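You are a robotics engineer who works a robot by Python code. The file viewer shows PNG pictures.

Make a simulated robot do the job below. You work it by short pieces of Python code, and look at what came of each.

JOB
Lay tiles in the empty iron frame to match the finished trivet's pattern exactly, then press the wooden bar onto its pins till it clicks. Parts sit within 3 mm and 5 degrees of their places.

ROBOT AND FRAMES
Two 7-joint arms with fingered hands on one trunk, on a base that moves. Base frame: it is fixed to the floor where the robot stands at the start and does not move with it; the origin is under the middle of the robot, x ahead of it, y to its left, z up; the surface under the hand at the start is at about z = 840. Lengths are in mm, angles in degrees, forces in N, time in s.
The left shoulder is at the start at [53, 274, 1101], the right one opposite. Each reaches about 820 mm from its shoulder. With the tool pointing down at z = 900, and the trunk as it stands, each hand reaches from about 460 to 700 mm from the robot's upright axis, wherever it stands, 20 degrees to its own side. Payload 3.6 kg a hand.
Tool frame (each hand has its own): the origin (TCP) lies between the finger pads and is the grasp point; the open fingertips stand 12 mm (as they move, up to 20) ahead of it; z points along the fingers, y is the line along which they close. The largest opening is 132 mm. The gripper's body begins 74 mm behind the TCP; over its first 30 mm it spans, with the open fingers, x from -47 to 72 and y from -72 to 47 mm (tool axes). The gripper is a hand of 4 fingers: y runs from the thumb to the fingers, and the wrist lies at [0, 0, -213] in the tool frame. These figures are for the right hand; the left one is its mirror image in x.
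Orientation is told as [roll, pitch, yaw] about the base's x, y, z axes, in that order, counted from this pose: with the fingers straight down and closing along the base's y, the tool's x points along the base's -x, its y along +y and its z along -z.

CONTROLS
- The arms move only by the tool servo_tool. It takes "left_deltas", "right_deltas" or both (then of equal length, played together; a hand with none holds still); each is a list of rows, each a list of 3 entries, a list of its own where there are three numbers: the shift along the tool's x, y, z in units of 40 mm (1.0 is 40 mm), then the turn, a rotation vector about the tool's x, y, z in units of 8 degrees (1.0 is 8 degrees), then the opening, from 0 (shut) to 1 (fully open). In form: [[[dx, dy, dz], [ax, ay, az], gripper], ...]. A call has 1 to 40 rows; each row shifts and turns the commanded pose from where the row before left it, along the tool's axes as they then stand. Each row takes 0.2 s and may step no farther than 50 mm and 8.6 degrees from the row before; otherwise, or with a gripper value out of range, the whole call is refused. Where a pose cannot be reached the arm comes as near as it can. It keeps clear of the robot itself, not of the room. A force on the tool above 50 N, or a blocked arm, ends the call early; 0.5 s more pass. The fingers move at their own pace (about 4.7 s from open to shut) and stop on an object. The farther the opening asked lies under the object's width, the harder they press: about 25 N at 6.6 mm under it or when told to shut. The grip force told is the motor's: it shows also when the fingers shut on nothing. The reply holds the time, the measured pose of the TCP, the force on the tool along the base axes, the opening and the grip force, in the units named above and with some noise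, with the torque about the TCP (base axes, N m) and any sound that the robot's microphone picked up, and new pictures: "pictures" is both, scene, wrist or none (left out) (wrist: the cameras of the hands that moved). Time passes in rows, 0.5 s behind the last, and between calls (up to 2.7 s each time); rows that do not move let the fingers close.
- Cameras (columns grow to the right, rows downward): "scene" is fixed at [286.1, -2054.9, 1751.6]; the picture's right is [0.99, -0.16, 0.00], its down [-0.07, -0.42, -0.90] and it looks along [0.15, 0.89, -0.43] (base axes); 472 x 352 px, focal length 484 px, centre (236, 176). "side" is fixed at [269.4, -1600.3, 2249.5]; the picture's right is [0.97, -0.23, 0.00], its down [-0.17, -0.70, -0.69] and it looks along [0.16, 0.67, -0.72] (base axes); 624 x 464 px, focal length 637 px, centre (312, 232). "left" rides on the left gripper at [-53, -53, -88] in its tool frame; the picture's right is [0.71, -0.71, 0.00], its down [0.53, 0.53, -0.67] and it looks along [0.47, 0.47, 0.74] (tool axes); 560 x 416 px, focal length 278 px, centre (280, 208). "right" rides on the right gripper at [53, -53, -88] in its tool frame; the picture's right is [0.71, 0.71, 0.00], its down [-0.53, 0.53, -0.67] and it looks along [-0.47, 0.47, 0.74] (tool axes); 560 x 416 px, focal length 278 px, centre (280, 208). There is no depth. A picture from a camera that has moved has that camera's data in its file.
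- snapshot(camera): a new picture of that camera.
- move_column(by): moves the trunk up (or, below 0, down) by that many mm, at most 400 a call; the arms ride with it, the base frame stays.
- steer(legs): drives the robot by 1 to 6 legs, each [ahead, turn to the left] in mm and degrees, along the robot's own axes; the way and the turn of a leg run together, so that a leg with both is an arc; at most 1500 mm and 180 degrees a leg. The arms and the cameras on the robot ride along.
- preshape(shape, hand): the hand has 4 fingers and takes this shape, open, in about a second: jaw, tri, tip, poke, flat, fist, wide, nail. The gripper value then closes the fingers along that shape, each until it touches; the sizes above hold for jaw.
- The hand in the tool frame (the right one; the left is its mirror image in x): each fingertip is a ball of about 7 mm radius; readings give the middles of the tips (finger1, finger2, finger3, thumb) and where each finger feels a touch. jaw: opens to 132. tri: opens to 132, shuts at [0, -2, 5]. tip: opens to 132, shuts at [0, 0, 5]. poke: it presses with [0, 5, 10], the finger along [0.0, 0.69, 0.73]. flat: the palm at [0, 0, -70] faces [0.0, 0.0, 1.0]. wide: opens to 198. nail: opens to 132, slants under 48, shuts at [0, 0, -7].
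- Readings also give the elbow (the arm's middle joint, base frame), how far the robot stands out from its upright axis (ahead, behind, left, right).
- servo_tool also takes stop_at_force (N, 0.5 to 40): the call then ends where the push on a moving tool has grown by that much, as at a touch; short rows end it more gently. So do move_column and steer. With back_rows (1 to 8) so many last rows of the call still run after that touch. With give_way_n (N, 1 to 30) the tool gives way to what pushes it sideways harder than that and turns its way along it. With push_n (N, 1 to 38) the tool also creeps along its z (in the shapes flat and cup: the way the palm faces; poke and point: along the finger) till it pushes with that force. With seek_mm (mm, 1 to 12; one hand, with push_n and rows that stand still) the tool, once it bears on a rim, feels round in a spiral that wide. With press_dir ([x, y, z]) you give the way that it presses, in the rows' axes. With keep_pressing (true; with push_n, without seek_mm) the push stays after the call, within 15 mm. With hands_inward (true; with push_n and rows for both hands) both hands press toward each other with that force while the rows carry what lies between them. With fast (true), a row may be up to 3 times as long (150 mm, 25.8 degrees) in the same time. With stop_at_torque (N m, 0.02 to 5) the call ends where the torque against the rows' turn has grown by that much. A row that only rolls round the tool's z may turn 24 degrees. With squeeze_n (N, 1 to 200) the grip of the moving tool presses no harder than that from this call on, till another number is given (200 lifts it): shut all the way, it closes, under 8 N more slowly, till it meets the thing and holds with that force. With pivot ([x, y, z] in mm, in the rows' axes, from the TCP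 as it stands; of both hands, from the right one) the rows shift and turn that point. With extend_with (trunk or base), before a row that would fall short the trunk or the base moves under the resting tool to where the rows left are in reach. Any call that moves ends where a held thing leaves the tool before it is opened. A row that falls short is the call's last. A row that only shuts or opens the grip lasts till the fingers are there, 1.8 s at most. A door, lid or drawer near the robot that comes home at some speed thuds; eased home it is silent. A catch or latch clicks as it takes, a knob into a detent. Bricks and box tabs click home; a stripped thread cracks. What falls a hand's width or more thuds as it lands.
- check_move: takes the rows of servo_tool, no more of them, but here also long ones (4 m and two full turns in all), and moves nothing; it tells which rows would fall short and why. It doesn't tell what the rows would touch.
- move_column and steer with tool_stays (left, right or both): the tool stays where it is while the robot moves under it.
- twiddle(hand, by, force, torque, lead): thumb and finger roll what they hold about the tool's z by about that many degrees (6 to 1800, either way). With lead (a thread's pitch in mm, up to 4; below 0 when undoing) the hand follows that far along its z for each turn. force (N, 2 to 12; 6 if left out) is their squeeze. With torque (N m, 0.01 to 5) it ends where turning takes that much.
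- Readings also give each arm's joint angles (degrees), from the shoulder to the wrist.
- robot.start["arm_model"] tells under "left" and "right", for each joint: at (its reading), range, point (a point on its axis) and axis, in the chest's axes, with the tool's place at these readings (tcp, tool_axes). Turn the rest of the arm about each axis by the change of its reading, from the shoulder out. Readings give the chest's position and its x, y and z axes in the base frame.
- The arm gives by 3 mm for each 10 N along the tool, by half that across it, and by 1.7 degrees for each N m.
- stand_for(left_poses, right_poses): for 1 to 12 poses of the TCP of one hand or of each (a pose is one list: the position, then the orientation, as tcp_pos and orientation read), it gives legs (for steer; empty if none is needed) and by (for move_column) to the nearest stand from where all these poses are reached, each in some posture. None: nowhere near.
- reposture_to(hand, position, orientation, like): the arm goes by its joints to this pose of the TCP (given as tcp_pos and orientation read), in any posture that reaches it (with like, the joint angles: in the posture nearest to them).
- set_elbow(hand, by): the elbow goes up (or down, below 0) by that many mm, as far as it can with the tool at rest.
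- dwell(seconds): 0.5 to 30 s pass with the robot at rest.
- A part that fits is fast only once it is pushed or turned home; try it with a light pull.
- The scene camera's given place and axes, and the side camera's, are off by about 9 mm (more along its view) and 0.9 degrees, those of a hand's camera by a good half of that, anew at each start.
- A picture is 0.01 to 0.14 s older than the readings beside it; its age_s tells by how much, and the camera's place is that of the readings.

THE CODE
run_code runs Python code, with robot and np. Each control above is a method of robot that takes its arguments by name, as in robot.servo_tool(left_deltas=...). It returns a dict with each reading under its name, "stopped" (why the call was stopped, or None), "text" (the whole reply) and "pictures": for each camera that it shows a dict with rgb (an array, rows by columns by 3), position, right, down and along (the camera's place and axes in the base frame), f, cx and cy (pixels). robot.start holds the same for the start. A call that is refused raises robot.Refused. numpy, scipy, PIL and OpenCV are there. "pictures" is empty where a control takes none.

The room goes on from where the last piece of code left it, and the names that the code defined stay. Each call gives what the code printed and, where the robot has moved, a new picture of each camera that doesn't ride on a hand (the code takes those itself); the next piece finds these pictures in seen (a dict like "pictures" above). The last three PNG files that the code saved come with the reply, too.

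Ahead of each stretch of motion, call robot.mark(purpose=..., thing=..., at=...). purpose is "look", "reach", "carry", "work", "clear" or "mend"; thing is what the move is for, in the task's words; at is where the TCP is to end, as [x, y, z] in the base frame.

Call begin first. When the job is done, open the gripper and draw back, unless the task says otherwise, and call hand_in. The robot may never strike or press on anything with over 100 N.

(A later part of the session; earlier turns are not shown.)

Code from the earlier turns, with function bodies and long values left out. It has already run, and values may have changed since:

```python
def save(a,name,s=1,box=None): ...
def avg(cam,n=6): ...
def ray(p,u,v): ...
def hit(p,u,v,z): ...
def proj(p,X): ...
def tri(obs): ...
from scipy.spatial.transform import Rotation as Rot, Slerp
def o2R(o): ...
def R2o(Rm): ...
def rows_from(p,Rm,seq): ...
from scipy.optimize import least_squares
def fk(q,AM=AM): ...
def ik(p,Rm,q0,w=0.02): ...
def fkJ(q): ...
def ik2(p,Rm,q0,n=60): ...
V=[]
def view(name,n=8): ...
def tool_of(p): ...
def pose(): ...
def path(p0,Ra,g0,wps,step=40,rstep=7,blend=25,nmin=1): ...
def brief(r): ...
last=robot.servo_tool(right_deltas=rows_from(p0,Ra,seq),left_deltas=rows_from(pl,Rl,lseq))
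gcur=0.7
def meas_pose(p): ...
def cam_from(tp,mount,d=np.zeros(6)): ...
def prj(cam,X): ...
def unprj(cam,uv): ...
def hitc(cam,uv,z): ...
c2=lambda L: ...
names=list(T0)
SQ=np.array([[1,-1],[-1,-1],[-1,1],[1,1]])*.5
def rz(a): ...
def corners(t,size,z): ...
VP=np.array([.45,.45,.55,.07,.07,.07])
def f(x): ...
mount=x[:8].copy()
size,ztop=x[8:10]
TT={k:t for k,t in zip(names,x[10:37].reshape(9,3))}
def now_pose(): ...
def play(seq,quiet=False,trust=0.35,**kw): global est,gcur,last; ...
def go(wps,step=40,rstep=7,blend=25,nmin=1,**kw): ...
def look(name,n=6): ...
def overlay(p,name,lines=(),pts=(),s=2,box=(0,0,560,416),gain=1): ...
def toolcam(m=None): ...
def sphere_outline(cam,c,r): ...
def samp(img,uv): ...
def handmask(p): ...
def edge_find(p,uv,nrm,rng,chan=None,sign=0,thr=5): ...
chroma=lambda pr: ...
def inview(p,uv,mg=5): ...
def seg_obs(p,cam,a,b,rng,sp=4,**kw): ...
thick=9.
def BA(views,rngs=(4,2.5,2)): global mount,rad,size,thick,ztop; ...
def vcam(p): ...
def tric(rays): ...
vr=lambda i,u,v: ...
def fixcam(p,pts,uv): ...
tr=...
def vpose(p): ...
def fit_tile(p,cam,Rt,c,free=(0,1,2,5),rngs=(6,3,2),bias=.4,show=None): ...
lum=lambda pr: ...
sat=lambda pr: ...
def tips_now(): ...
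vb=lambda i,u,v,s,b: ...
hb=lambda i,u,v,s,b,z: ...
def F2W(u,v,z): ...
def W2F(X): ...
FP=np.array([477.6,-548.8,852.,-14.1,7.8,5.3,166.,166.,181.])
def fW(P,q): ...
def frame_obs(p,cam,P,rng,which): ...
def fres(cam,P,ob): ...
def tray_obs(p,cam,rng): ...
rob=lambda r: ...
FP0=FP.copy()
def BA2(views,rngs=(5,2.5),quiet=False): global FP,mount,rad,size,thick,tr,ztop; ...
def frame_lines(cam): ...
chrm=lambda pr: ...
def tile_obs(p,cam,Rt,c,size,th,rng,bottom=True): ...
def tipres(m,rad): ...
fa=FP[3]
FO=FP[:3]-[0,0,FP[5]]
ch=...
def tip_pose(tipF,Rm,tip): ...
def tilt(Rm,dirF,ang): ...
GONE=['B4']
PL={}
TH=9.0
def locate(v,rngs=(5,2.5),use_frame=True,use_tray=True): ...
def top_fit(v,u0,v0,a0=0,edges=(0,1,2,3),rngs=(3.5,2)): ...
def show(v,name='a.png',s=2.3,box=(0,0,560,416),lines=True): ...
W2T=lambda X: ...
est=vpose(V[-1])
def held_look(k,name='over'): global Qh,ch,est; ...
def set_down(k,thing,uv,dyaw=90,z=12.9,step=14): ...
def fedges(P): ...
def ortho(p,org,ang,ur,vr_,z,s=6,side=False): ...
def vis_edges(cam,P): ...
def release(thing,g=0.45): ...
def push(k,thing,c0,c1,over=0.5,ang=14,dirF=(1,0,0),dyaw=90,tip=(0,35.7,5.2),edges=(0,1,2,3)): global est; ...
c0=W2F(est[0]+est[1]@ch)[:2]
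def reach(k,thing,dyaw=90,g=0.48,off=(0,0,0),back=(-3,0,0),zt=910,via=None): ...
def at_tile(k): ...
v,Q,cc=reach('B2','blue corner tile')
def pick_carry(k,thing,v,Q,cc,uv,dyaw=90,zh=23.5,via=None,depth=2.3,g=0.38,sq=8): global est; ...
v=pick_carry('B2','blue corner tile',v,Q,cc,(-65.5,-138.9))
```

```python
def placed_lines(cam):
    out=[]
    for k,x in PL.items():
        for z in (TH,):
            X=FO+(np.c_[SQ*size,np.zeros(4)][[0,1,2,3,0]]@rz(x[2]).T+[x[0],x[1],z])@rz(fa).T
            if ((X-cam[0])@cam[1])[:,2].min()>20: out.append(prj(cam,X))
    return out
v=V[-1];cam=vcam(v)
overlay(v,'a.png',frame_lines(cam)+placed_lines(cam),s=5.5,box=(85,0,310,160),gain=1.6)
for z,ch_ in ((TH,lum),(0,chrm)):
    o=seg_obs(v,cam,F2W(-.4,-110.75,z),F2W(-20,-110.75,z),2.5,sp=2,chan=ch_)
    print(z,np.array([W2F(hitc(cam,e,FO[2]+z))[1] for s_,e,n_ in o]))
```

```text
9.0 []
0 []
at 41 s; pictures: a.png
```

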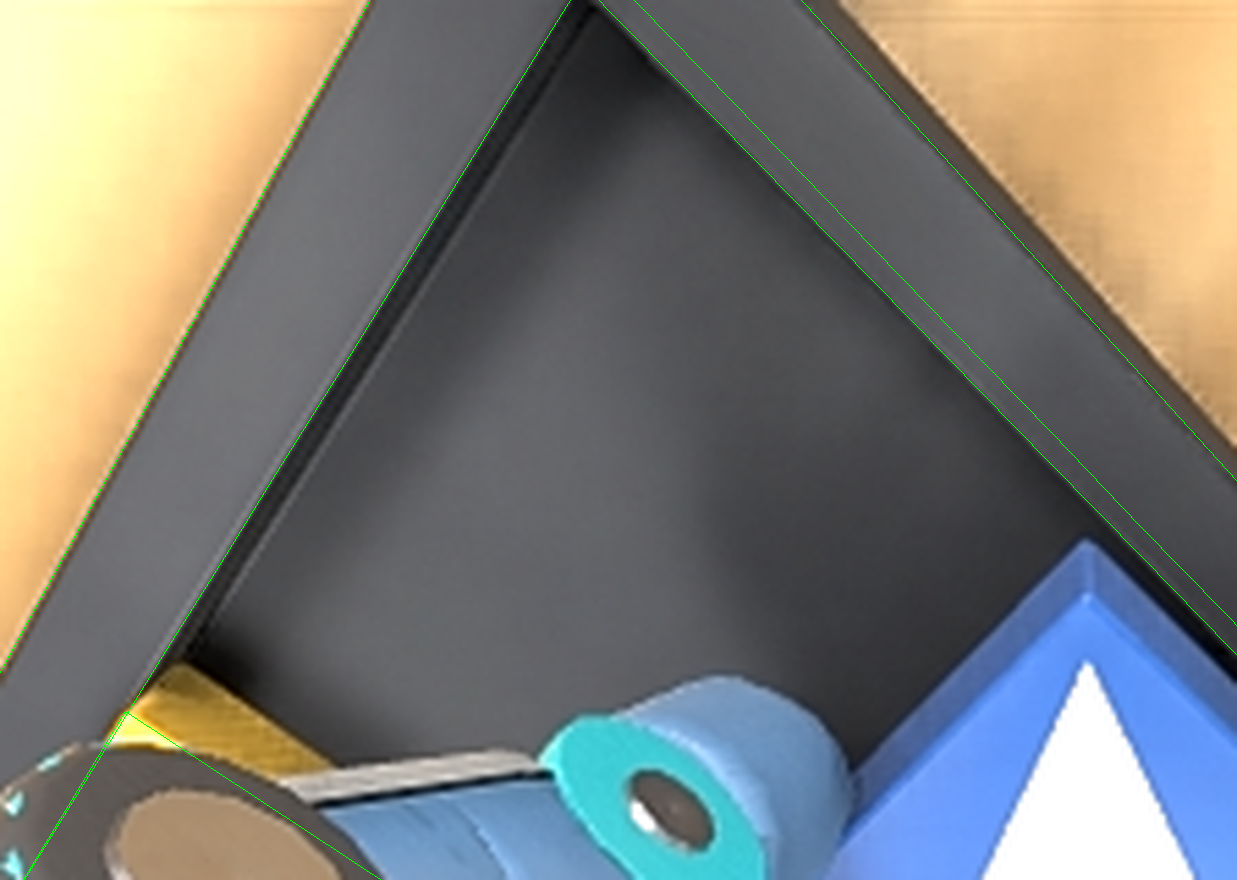

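```python
v=set_down('B2','blue corner tile',(-66,-139.15),step=10)
```

```text
rows 3 off target [ 0.08  0.82 -0.59] [0.11 0.17 0.15] F [-0.2, -0.2, 0.8] gap 51.8 grip 5.8
   tips [[76.2, -0.1, 4.6], [0.4, 31.3, 4.6], [-82.9, -0.1, 1.0], [0.3, -32.6, 5.1]] [None, [0.3, 27.1, 5.8], None, [-0.3, -28.9, 5.3]]
   in hand [-0.03 -0.37  1.9 ] [-0.23  0.1  -0.32] 0.1 120
   locate d [ 0.17 -0.34  0.83  0.03 -0.01 -0.02] n 112 rms 0.26 {'lf': (7, -0.15), 'ri': (27, 0.02), 'bi': (24, -0.09), 'lo': (5, 0.21), 'fr': (13, 0.0), 'li': (5, 0.16), 'bo': (25, 0.1)}
   tcp F [ -66.39 -138.51   13.14] tile F [ -66.03 -138.48   11.24] yaw,pitch,roll [ 0.15  0.42 -0.01]
at 42 s; pictures: scene, side, a.png
```

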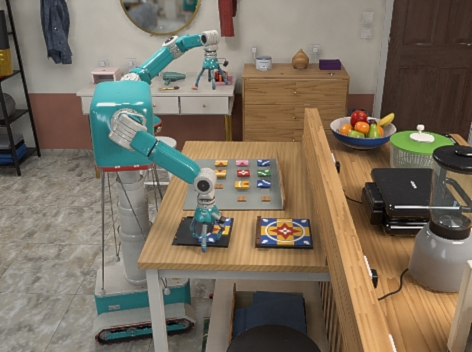

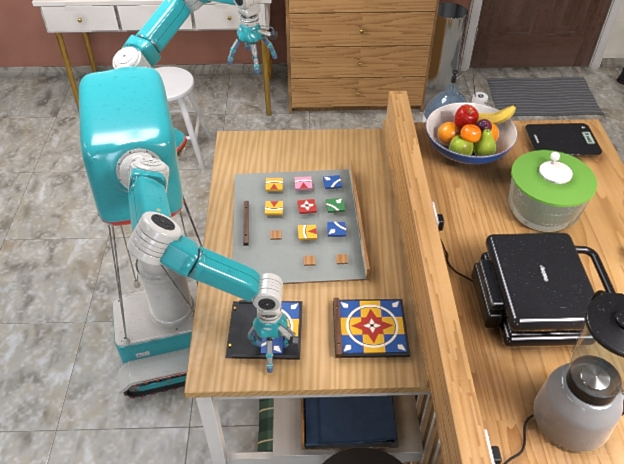

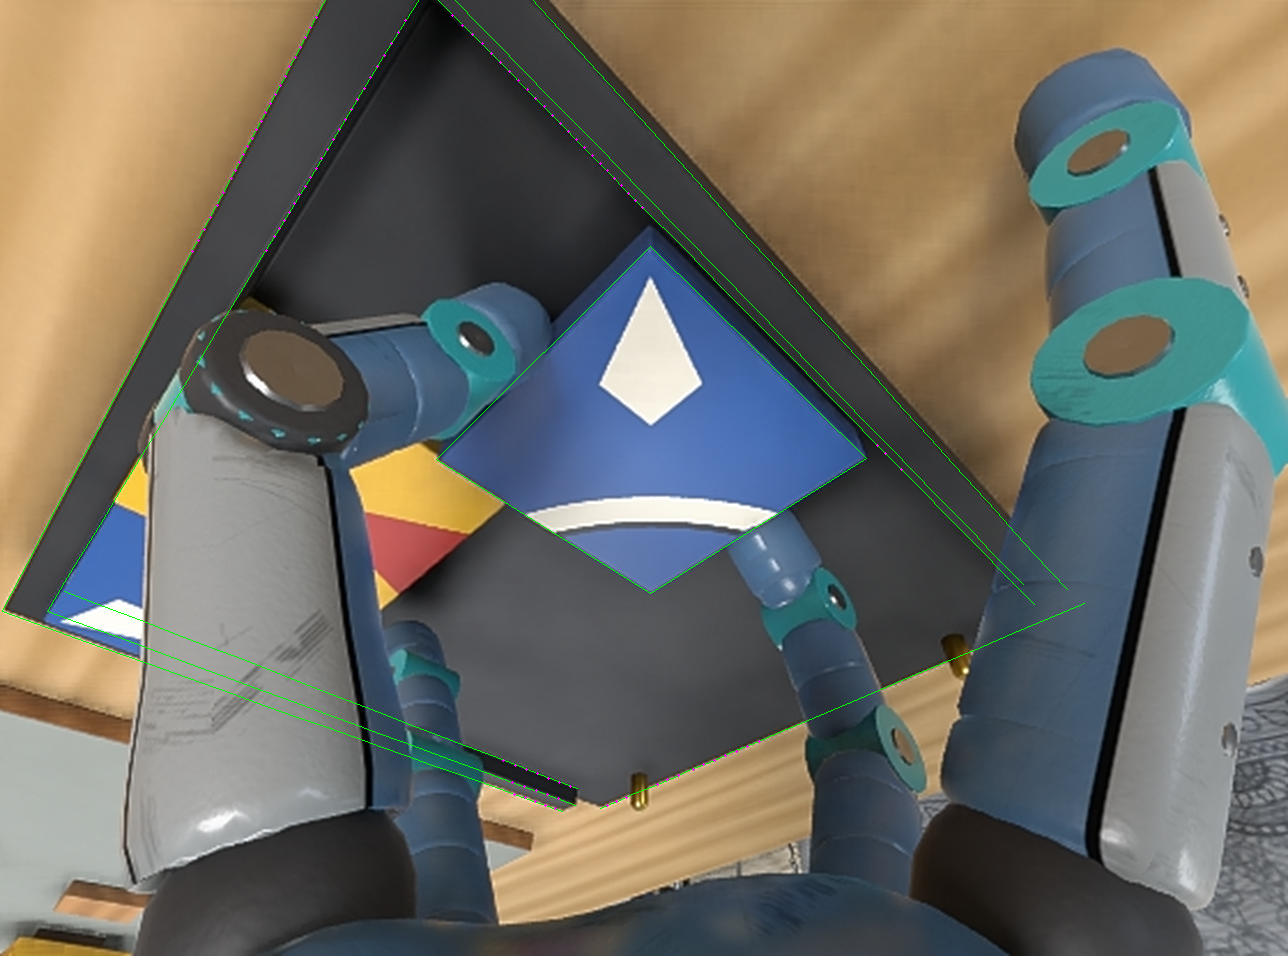

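```python
c0=W2F(est[0]+est[1]@ch)[:2]
release('blue corner tile')
v=push('B2','blue corner tile',c0,(-27.6,-139.3),over=0.2)
```

```text
rows 1 off target [-0.78 -0.45  0.33] [-0.06 -0.07  0.03] F [0.5, 0.4, 2.1] gap 61.9 grip 2.8
t 44.1 stop stopped in row 2 (right hand): the held thing left the tool; the commanded pose is now the measured one | tcp [ 378.59 -665.08  859.88] [-2.25  0.11 75.42] | read [378.8, -665.2, 861.0] [-2.3, 0.1, 75.4] F [-0.4, 0.1, 1.5] T [0.01, 0.06, 0.03] gap 58.8 grip 0.0
     right_fingertips: [[97.3, 0.4, -9.5], [-0.6, 34.7, 5.0], [-95.0, 0.3, -9.0], [-0.2, -35.4, 5.3]]
     right_touch: [-, [0.2, 36.7, 12.8], -, -]
     right_joint angles: [74.9, 113.9, -109.5, 92.7, -69.0, 54.1, 0.6]
     right joints allow a turn about the tool's z of: [170.0, -170.0]
     stopped in row 2 (right hand): the held thing left the tool; the commanded pose is now the measured one
   rows 11 off target [-39.31  10.3   -8.42] [ 2.83 11.38 -0.22] F [-0.4, 0.1, 1.5] gap 58.8 grip 0.0
   tips [[97.3, 0.4, -9.5], [-0.6, 34.7, 5.0], [-95.0, 0.3, -9.0], [-0.2, -35.4, 5.3]] [None, [0.2, 36.7, 12.8], None, None]
   locate d [ 0.5  -0.65  0.44  0.07 -0.03  0.02] n 86 rms 0.38 {'lf': (8, -0.02), 'ri': (39, -0.07), 'lo': (7, 0.34), 'fr': (17, -0.11), 'li': (9, 0.35)}
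   placed B2 [ -27.23 -138.83    0.3 ] {0: (14, 0.07), 1: (1, 0.0), 2: (8, 1.29)} finger [-102.53 -138.9     7.98]
at 44 s; pictures: scene, side, a.png
```

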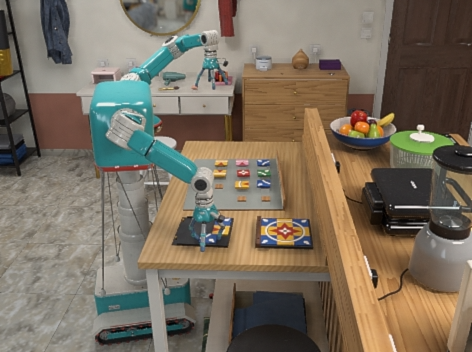

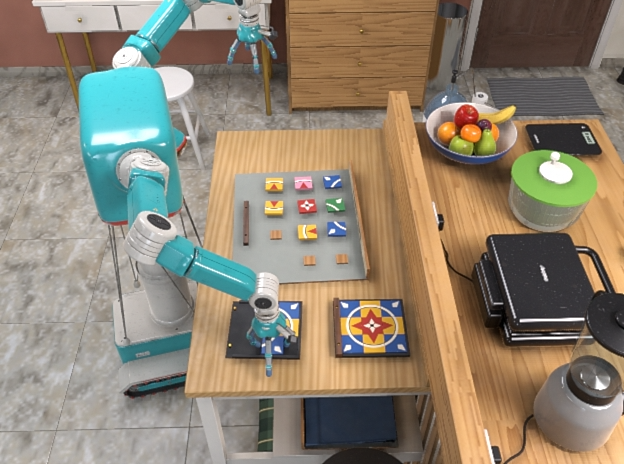

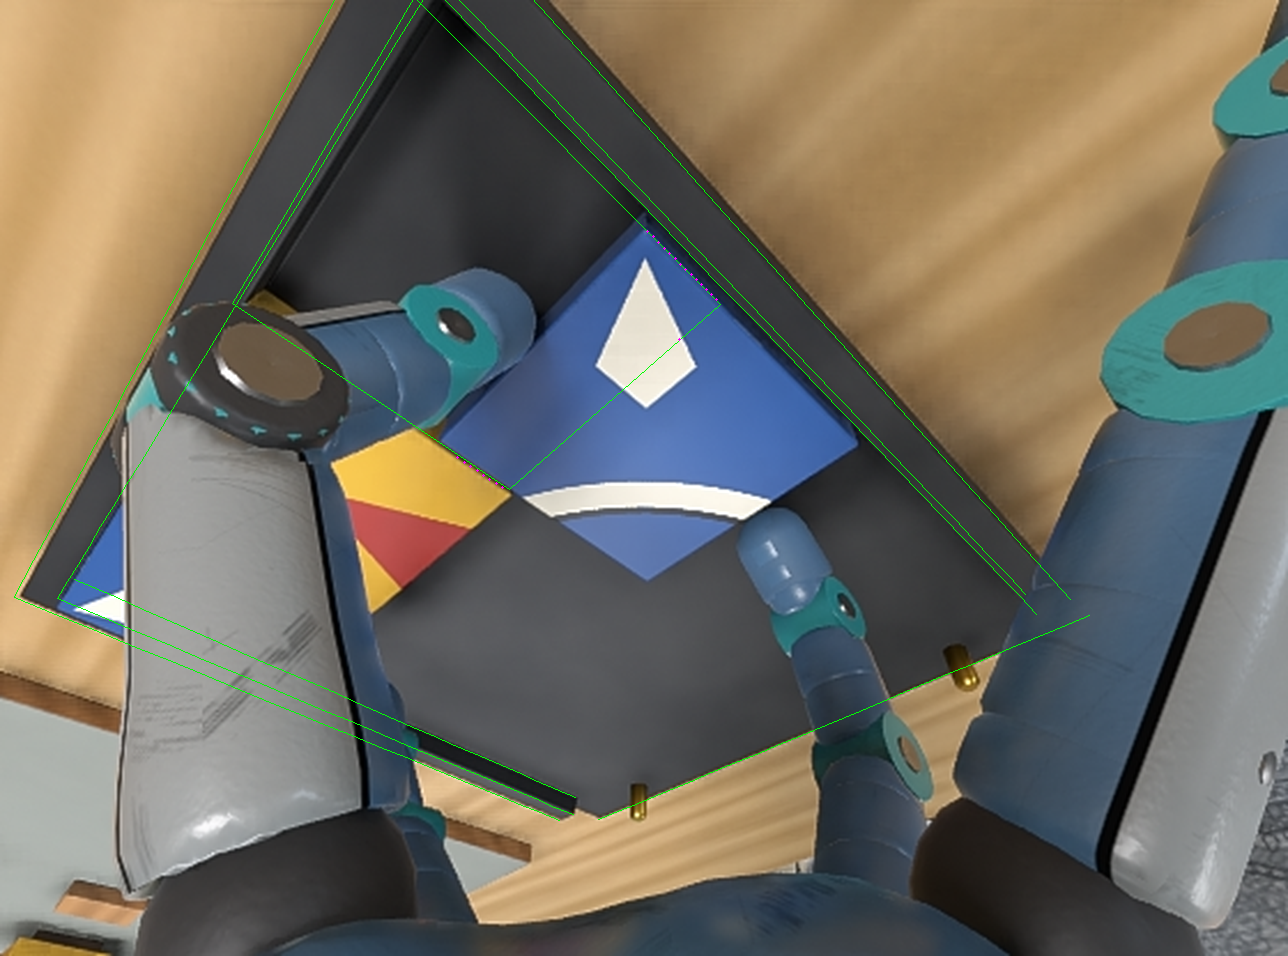

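```python
V.pop()
v=look('relB2');v['gone']=list(GONE)
a,B=tool_of(v);print(a,R2o(B))
VPs=VP.copy();VP=VP*[2,2,2,15,15,15]
of=locate(v,rngs=(10,5,2.5),use_tray=False);VP=VPs
a,B=vpose(v);print(a,R2o(B),W2F(a+B@[0,35.7,5.2]))
print(top_fit(v,-66,-138.5));show(v);V.pop()
```

```text
[ 378.59 -665.08  859.88] [-2.25  0.11 75.42]
   locate d [ 1.15 -1.03  1.08  0.01 -0.17  0.07] n 135 rms 0.24 {'lf': (9, -0.27), 'ri': (38, 0.01), 'bi': (25, -0.02), 'lo': (7, 0.12), 'fr': (17, 0.05), 'li': (7, 0.08), 'bo': (26, 0.03)}
[ 379.85 -666.17  861.52] [-2.44  0.06 75.48] [-101.78 -139.14    8.52]
(array([ -65.  , -138.98,    0.13]), {0: (32, 0.07), 1: (18, 0.12), 2: (18, 0.35), 3: (12, 0.42)})
at 44 s; pictures: a.png
```

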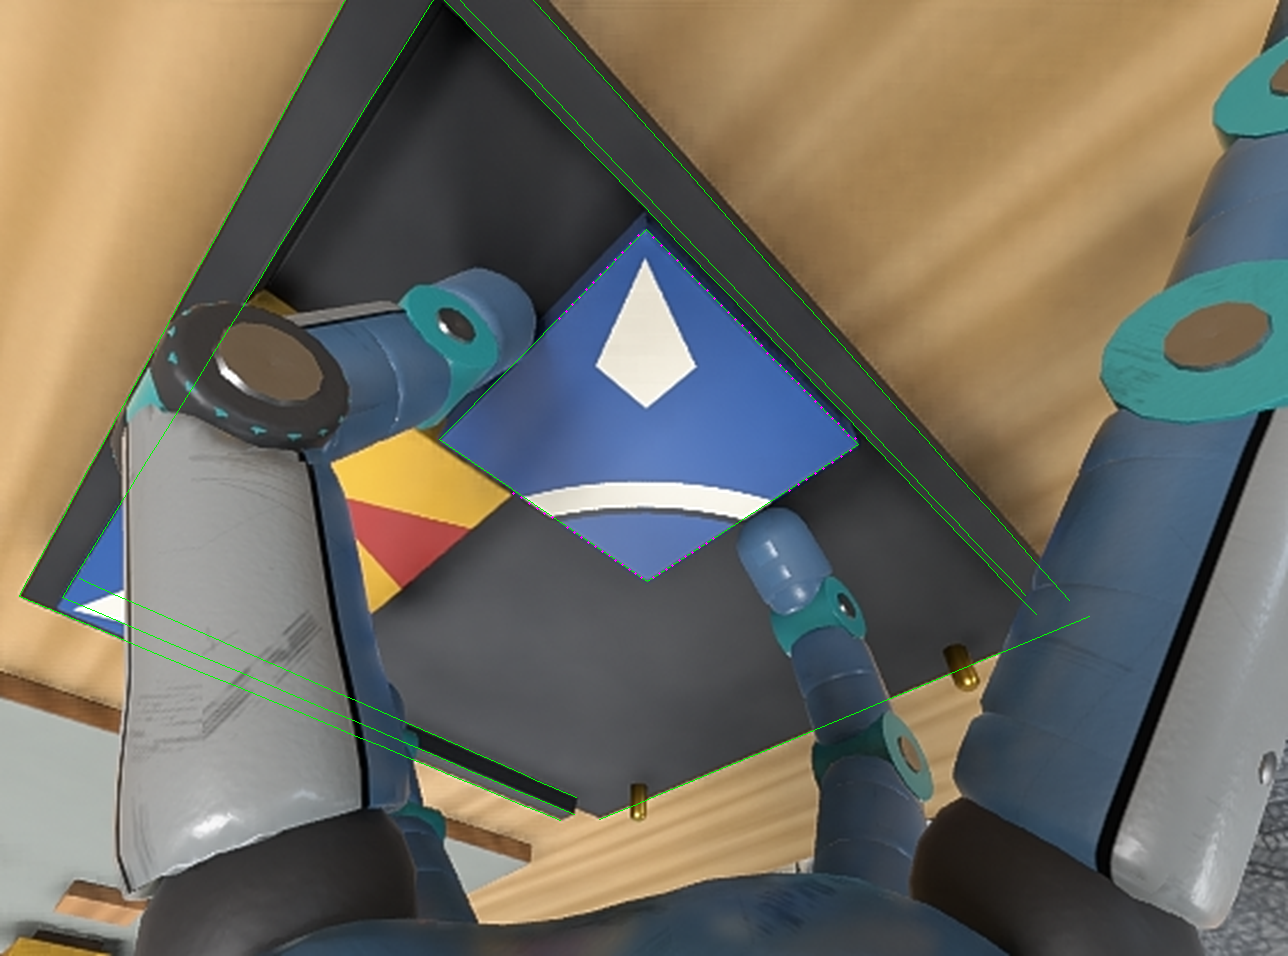

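```python
est=vpose(v);est=(est[0]-[0.3,0,.6],est[1])
v=push('B2','blue corner tile',(-65.3,-139),(-27.6,-139.3),over=0.2)
```

```text
rows 11 off target [ 0.86  1.83 -0.35] [-0.09  0.26 -0.02] F [-0.2, 0.1, 0.0] gap 60.3 grip 0.0
   tips [[97.3, 0.4, -9.5], [0.3, 36.5, 3.7], [-96.6, -0.4, -10.2], [-0.2, -35.4, 5.3]] [None, [0.1, 31.8, 7.1], None, None]
   locate d [-0.3  -1.1   0.51  0.04  0.01  0.02] n 71 rms 0.39 {'lf': (15, -0.16), 'ri': (13, -0.13), 'lo': (9, 0.24), 'li': (11, 0.17), 'bo': (17, 0.0)}
   placed B2 [ -28.15 -139.36   -0.61] {0: (32, 0.01), 1: (18, 0.69), 2: (9, 0.78), 3: (18, 0.29)} finger [ -60.14 -138.26    9.21]
at 47 s; pictures: scene, side, a.png
```

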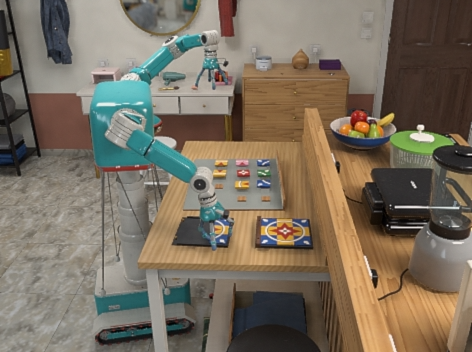

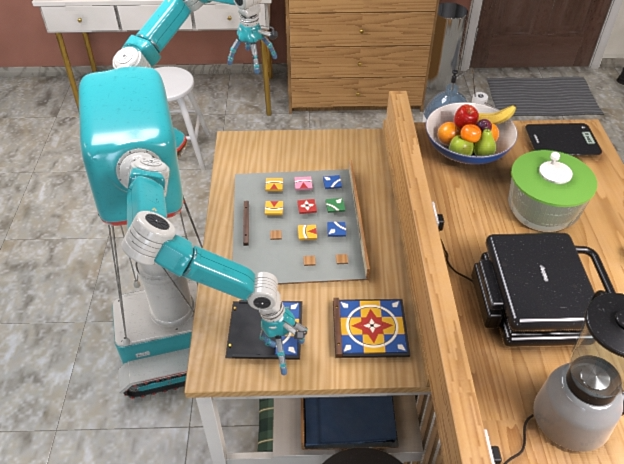

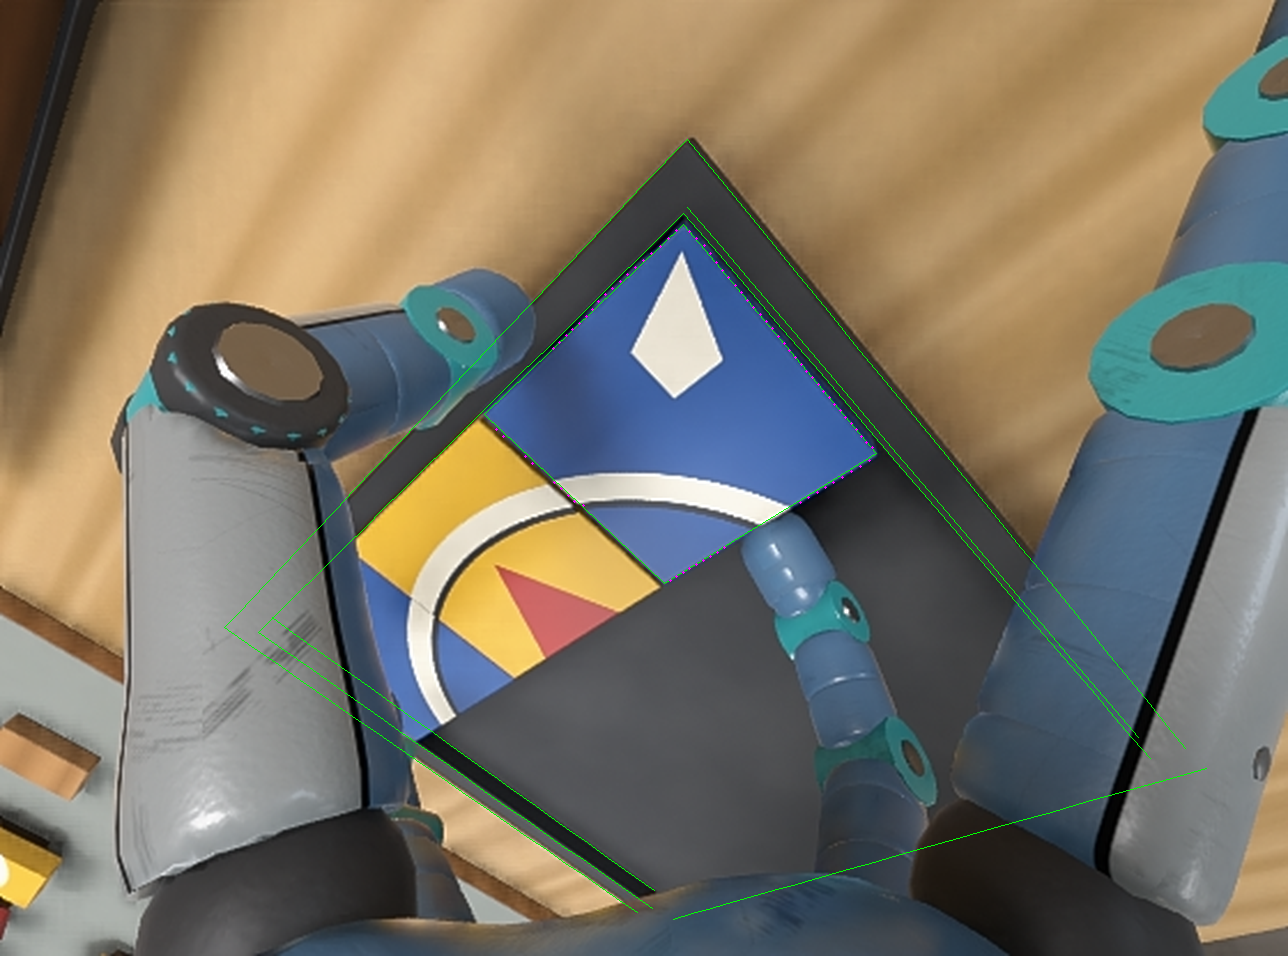

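```python
def push(k,thing,c1,over=0.2,ang=14,dirF=(1,0,0),dyaw=90,tip=(0,35.7,5.2),edges=(0,1,2,3),g=0.45,pre=np.eye(3)):
    global est
    c0=W2F(est[0]+est[1]@ch)[:2]
    d=np.array(dirF[:2],float);c1=np.array(c1,float);m=(c1-c0)/((c1-c0)@d)
    Rt=tilt(pre@o2R([0,0,dyaw+fa]),dirF,ang)
    a=tip_pose(np.r_[c0-m*size/2-d*8,9.1],Rt,tip);b=tip_pose(np.r_[c1-m*size/2-d*(5.7-over),9.1],Rt,tip)
    seq=[(est[0],est[1],g)]+path(est[0],est[1],g,[(a,Rt,g)],rstep=8)+path(a,Rt,g,[(b,Rt,g)],step=10)
    ck=robot.check_move(right_deltas=rows_from(est[0],est[1],seq))['text'].split('\n')[0]
    if 'every row' not in ck: raise RuntimeError(ck)
    robot.mark(purpose='work',thing=thing,at=b.tolist())
    play(seq,stop_at_force=6,quiet=True)
    print('   tips',last['right_fingertips'],last.get('right_touch'),last['right_joint angles'])
    v=look('push'+k);v['gone']=list(GONE);locate(v,rngs=(7,4,2.5),use_tray=False);est=vpose(v)
    x,inf=top_fit(v,*c1,edges=edges);PL[k]=x;print('   placed',k,x,inf,'finger',W2F(est[0]+est[1]@tip));show(v)
    return v
v,Q,cc=reach('Y1','yellow edge tile',via=(490,-330))
```

```text
rows 20 off target [-0.06  0.16  0.69] [-0.07 -0.31  0.  ] F [0.6, -0.7, 1.0] gap 63.3 grip 0.1
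   tips [[97.3, 0.4, -9.5], [-0.7, 37.9, 4.2], [-96.6, -0.4, -10.2], [0.1, -38.1, 4.6]] None
   locate d [-1.81  0.5  -0.13 -0.    0.02 -0.  ] n 175 rms 0.54 {}
   tile [500.22 -60.33 863.33] -12.45 was [500.17 -60.29 -12.43] 0.08 133 | in tool [ 0.27 -2.02  3.29] hand [-0.3   0.   77.57]
at 51 s; pictures: scene, side, a.png
```

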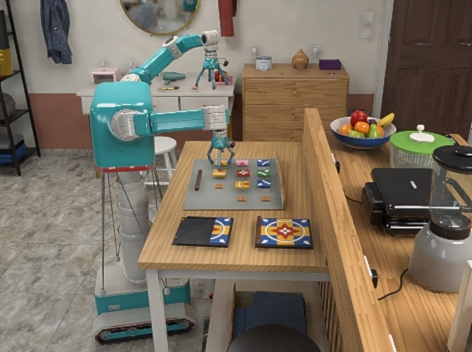

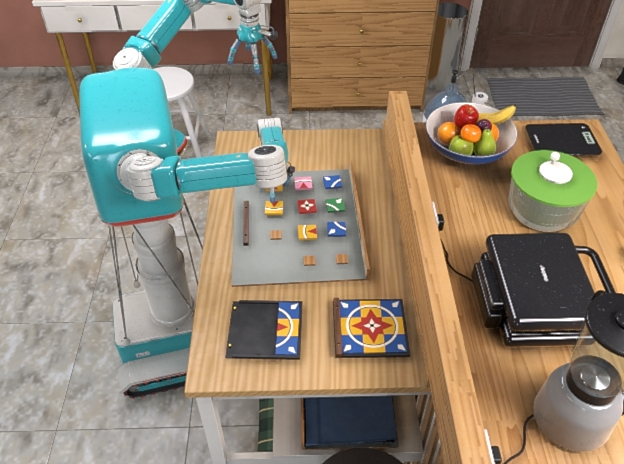

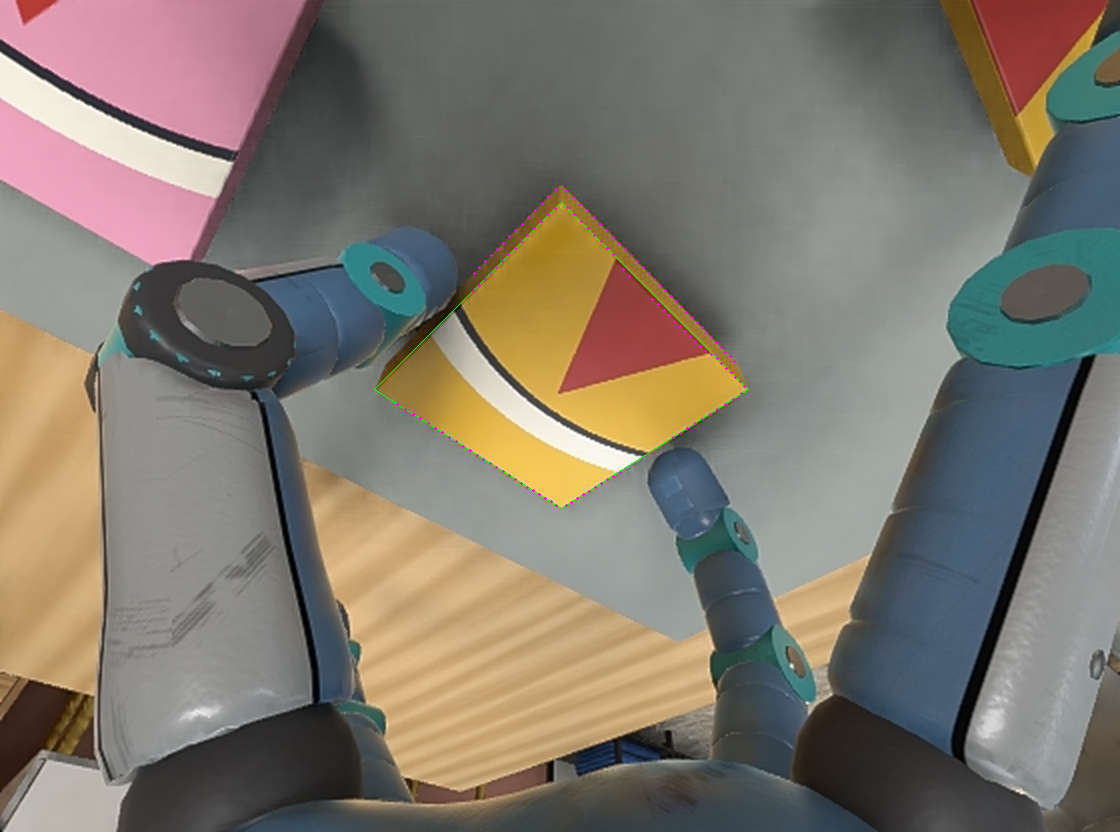

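```python
v=pick_carry('Y1','yellow edge tile',v,Q,cc,(-102.5,-29),via=(470,-330),g=0.35,sq=10,depth=2.5)
```

```text
rows 19 off target [ 2.22 -0.39 -1.47] [ 0.05  0.21 -0.09] F [0.5, -0.6, -0.8] gap 50.7 grip 10.0
   tips [[75.5, 0.5, 4.2], [0.5, 30.8, 4.4], [-76.5, -0.2, 3.6], [-0.3, -32.4, 4.6]] [None, [0.6, 26.6, 4.8], None, [-0.2, -27.8, 5.2]]
   in hand [0.48 0.04 1.85] [-0.33 -0.25 -0.08] 0.08 127
   locate d [-0.18 -0.05  0.25 -0.   -0.01  0.02] n 38 rms 0.32 {'lf': (3, -0.1), 'lo': (22, 0.03), 'fr': (3, 1.34), 'li': (4, -0.32)}
   tcp F [-100.41  -28.93   22.28] tile F [-100.46  -29.41   20.43] yaw,pitch,roll [0.01 0.54 0.25]
at 56 s; pictures: scene, side, a.png
```

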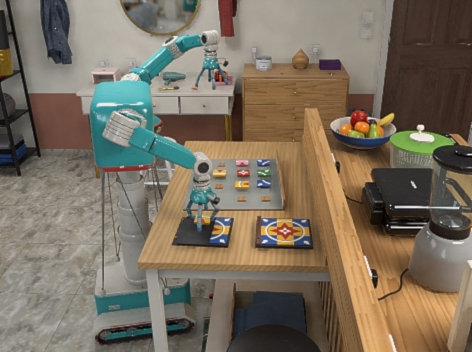

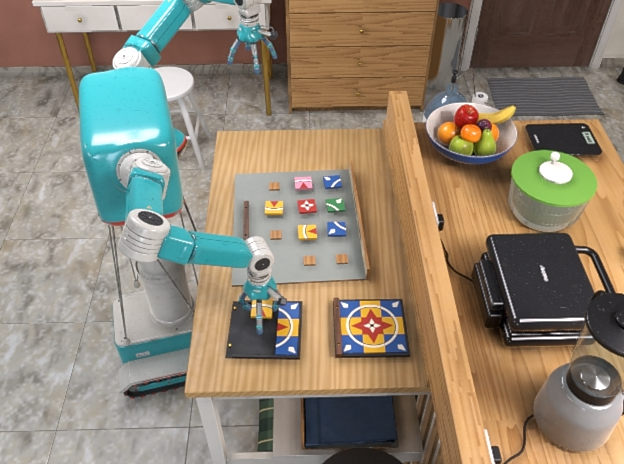

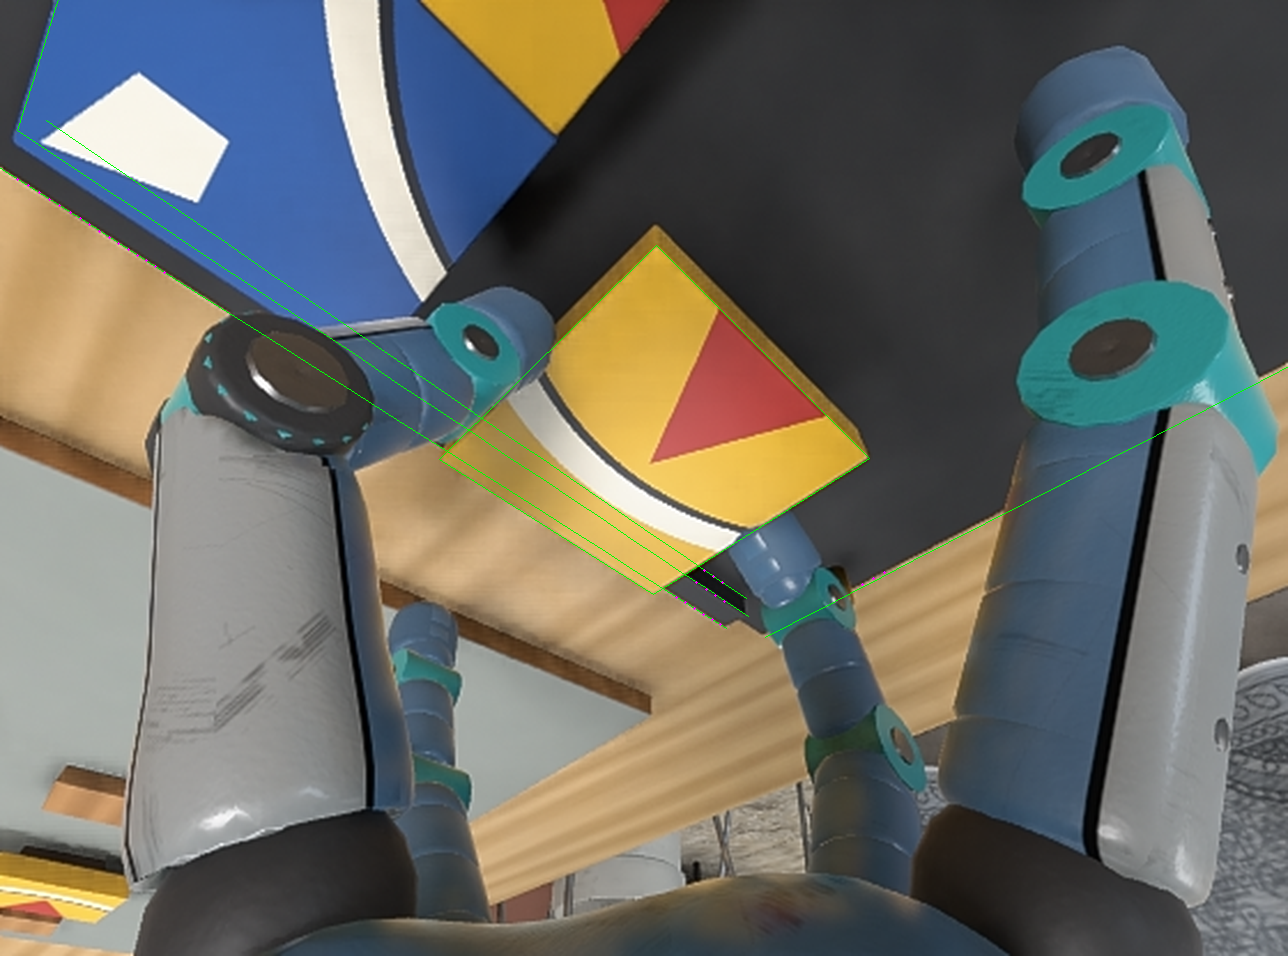

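```python
def placed_obs(v,cam,rng,skip=()):
    out=[]
    for k,x in PL.items():
        if k in skip: continue
        W=lambda q:FO+(np.asarray(q)*size@rz(x[2]).T+[x[0],x[1],TH])@rz(fa).T
        for i in range(4):
            a=np.r_[SQ[i],0];b=np.r_[SQ[(i+1)%4],0]
            nb=x[:2]+(a+b)[:2]*55.5
            if any(np.abs(nb-y[:2]).max()<10 for y in PL.values()) or nb[0]>0 or nb[1]>0 or nb[1]<-168: continue
            vis=(rz(fa)@(a+b))@(cam[0]-W((a+b)/2))>0
            A,B=W(a),W(b)
            if vis: A=A-[0,0,thick];B=B-[0,0,thick]
            for s_,e,nr in seg_obs(v,cam,A,B,rng,chan=chrm,thr=10,sp=6):
                c=samp(v['rgb'],np.array([e-nr*2.5,e+nr*2.5]))
                if chrm(c).min()<18 and c[np.argmin(chrm(c))].max()<125: out.append((A+(B-A)*s_,e,nr))
    return [np.array(z) for z in zip(*out)] if len(out)>3 else None
def locate(v,rngs=(5,2.5),use_frame=True,use_tray=True,skip=()):
    for rng in rngs:
        cam=vcam(v)
        O=[(TT[k],tile_obs(v,cam,rz(TT[k][2]),np.array([*TT[k][:2],ztop]),size,thick,rng)) for k in names if k not in v.get('gone',())] if use_tray else []
        of=frame_obs(v,cam,FP,rng,vis_edges(cam,FP)) if use_frame else [];ot=tray_obs(v,cam,rng) if use_tray else None
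        op=placed_obs(v,cam,rng,skip) if use_frame else None
        pres=lambda c:((prj(c,op[0])-op[1])*op[2]).sum(1) if op else np.zeros(0)
        def f(d):
            c=cam_from(v['tp'],mount,d)
            r=[((prj(c,(o[0]*[size,size,thick])@rz(t[2]).T+[t[0],t[1],ztop])-o[1])*o[2]).sum(1) for t,o in O if o]+[fres(c,FP,of),pres(c)*.5]
            if ot: r.append(((prj(c,ot[0]@rz(tr[2]).T+tr[[0,1,3]])-ot[1])*ot[2]).sum(1))
            return np.r_[rob(np.concatenate(r)/max(.4,rng/6))*.6,d/VP]
        s=least_squares(f,v['d']);v['d']=s.x
    r=fres(vcam(v),FP,of);pr=pres(vcam(v))
    print('   locate d',s.x,'n',len(s.fun),'rms %.2f'%np.sqrt(np.mean(s.fun**2)),{k:(sum(o[0]==k for o in of),round(float(np.median([x for x,o in zip(r,of) if o[0]==k])),2)) for k in set(o[0] for o in of)},'tiles',len(pr),np.median(pr).round(2) if len(pr) else '')
    return of
v=V[-1];locate(v,rngs=(7,4,2.5),use_tray=False);est=vpose(v);print(W2F(est[0]+est[1]@ch))
v=set_down('Y1','yellow edge tile',(-102.5,-29),z=13.2,step=10)
```

```text
locate d [ 0.   -0.07  0.22 -0.   -0.01  0.02] n 63 rms 0.27 {'lf': (3, -0.1), 'lo': (22, 0.02), 'fr': (3, 1.6), 'li': (4, -0.32)} tiles 25 0.04
[-100.28  -29.38   20.4 ]
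   rows 3 off target [-0.67 -0.04 -0.14] [ 0.08  0.22 -0.04] F [-0.1, -0.9, -0.4] gap 50.7 grip 9.7
   tips [[75.5, 0.5, 4.2], [0.5, 30.8, 4.4], [-76.5, -0.2, 3.6], [-0.3, -32.4, 4.6]] [None, [0.1, 27.4, 4.8], None, [-0.3, -28.1, 5.1]]
   in hand [0.51 0.01 1.71] [-0.26 -0.37 -0.07] 0.06 127
   locate d [ 0.07 -0.19  0.3  -0.   -0.02  0.03] n 87 rms 0.25 {'lf': (5, -0.08), 'lo': (40, 0.03), 'fr': (3, 0.97), 'li': (8, -0.32)} tiles 25 -0.03
   tcp F [-102.97  -28.89   13.36] tile F [-102.99  -29.41   11.65] yaw,pitch,roll [-0.03  0.47  0.39]
at 57 s; pictures: scene, side, a.png
```

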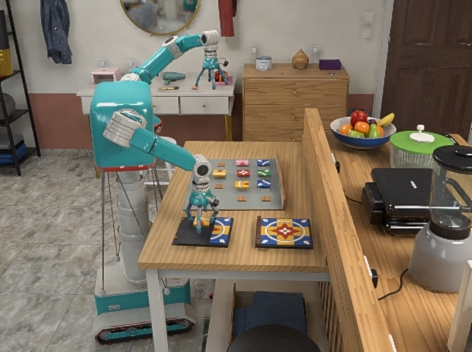

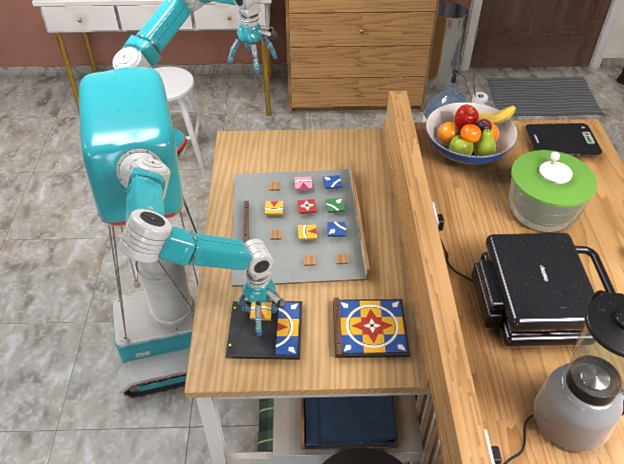

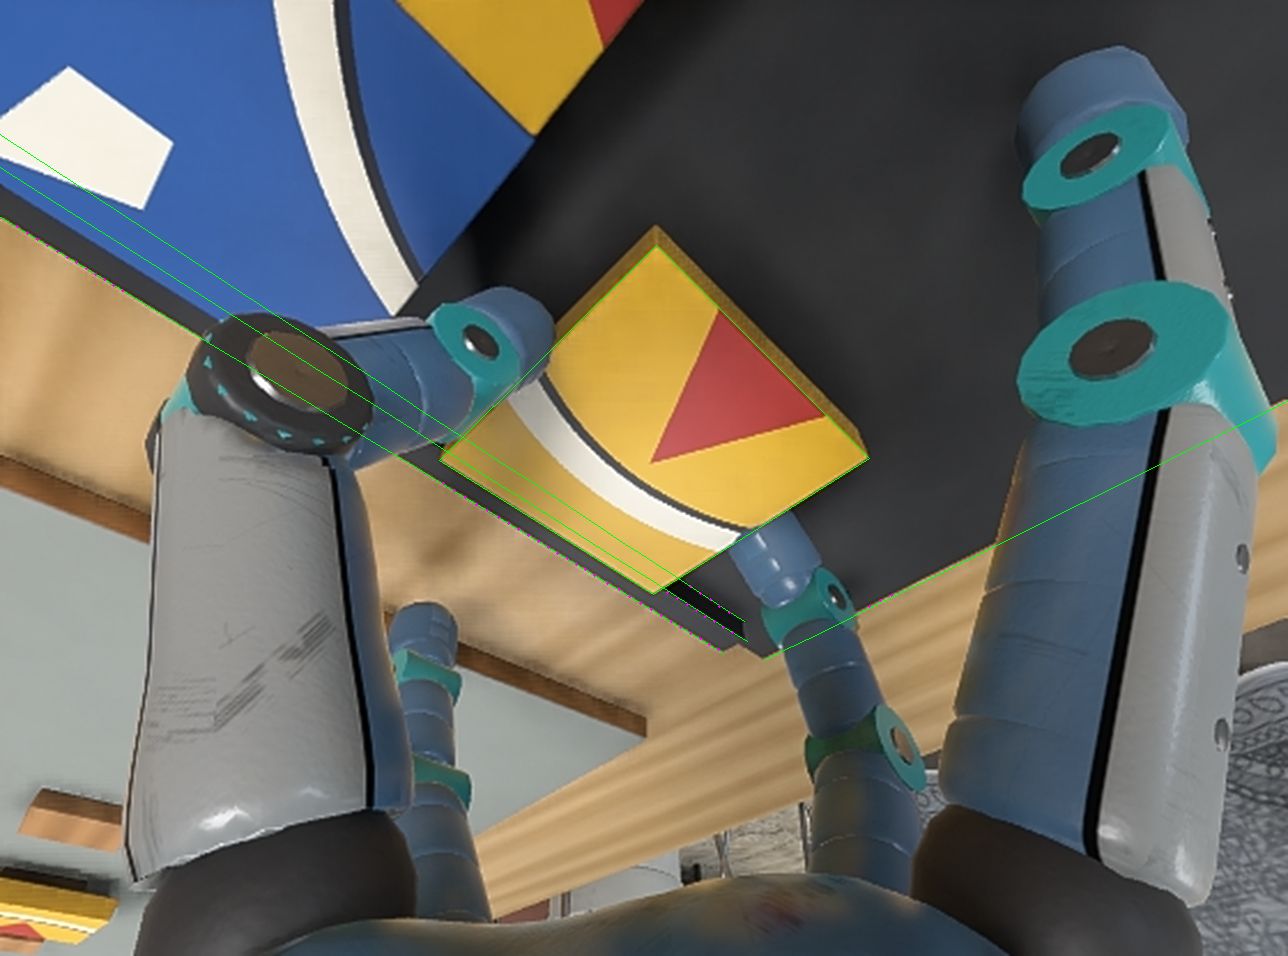

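```python
v=push('Y1','yellow edge tile',(-82.8,-27.9))
```

```text
rows 10 off target [-0.31 -0.61  0.62] [ 0.17 -0.1  -0.04] F [-1.0, 0.9, -0.1] gap 59.8 grip 0.1
   tips [[95.7, 0.4, -8.4], [-0.2, 35.5, 4.5], [-91.5, -0.4, -6.6], [-0.3, -35.5, 4.8]] [None, [-0.6, 30.9, 6.7], None, None] [73.6, 121.3, -104.5, 122.1, -94.5, 43.2, 34.1]
   locate d [0.56 0.36 0.04 0.02 0.02 0.06] n 109 rms 0.28 {'lf': (8, 0.27), 'lo': (40, 0.04), 'fr': (3, 0.29), 'li': (10, -0.33), 'bo': (19, -0.03)} tiles 23 0.37
   placed Y1 [-82.81 -28.2    0.29] {0: (32, -0.33), 1: (17, 0.29), 2: (25, 0.02), 3: (15, 0.29)} finger [-115.34  -30.08    9.74]
at 61 s; pictures: scene, side, a.png
```

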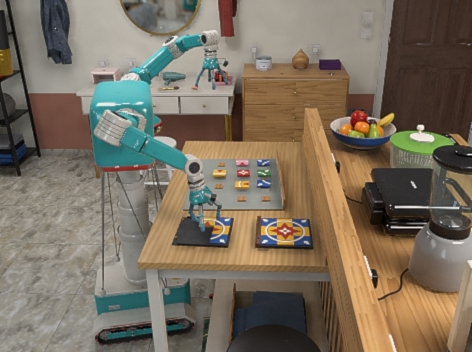

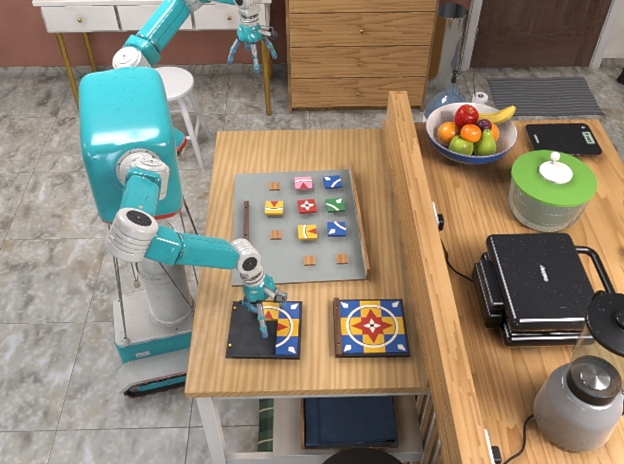

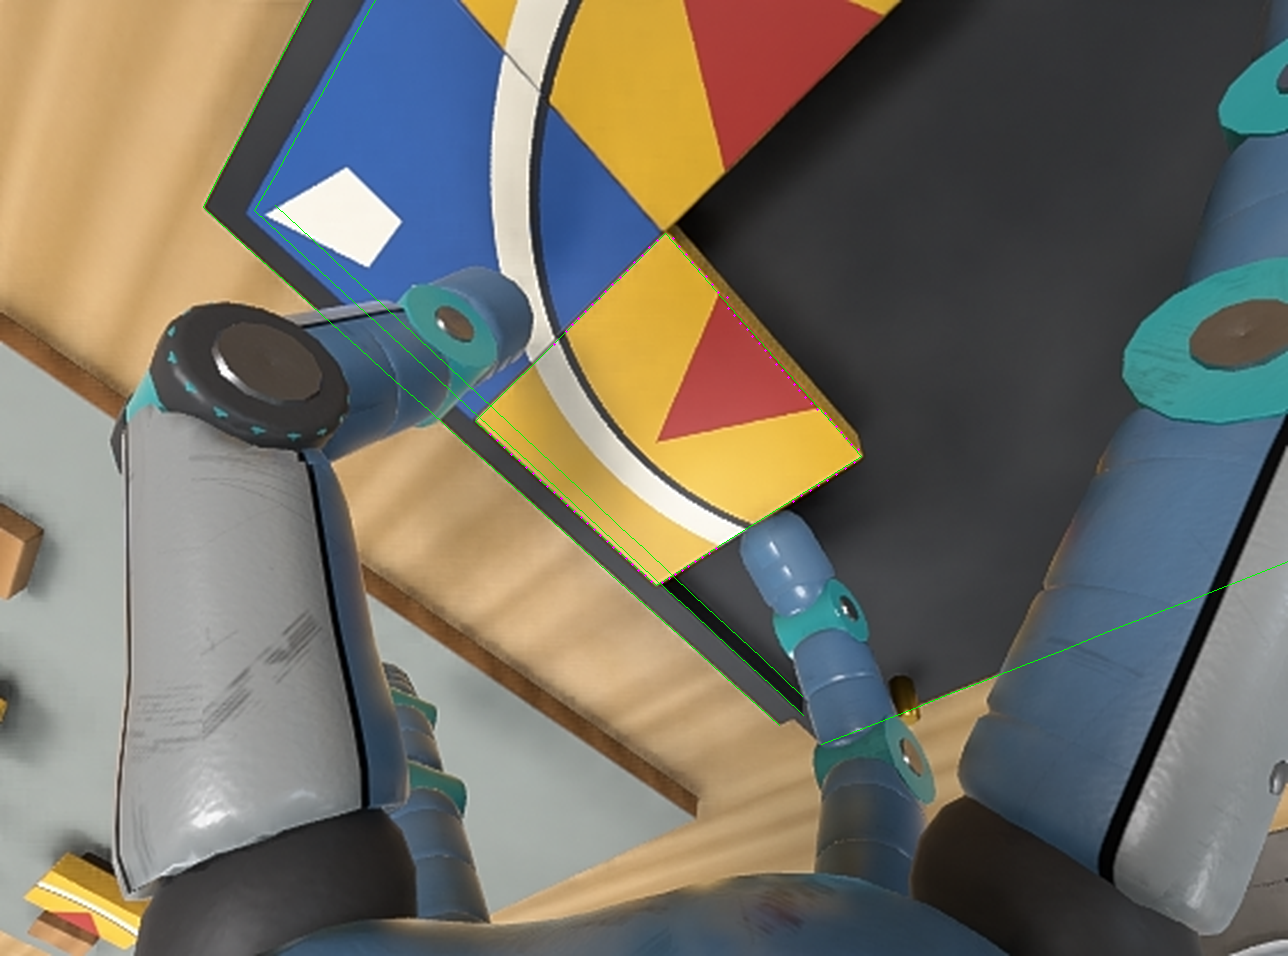

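```python
v,Q,cc=reach('R','red centre tile')
```

```text
rows 15 off target [-1.09  1.14 -0.68] [-0.42 -0.04  0.19] F [-0.2, -0.1, 1.1] gap 63.2 grip 0.0
   tips [[95.7, 0.4, -8.4], [0.2, 37.9, 5.0], [-91.5, -0.4, -6.6], [-0.2, -38.4, 4.5]] None
   locate d [-0.46  0.28 -0.56  0.02  0.05  0.03] n 189 rms 0.48 {} tiles 0 
   tile [ 582.02 -184.93  863.4 ] -5.5 was [ 581.92 -184.86   -5.29] 0.23 143 | in tool [ 1.33 -1.78  1.42] hand [-0.03  0.4  84.92]
at 64 s; pictures: scene, side, a.png
```

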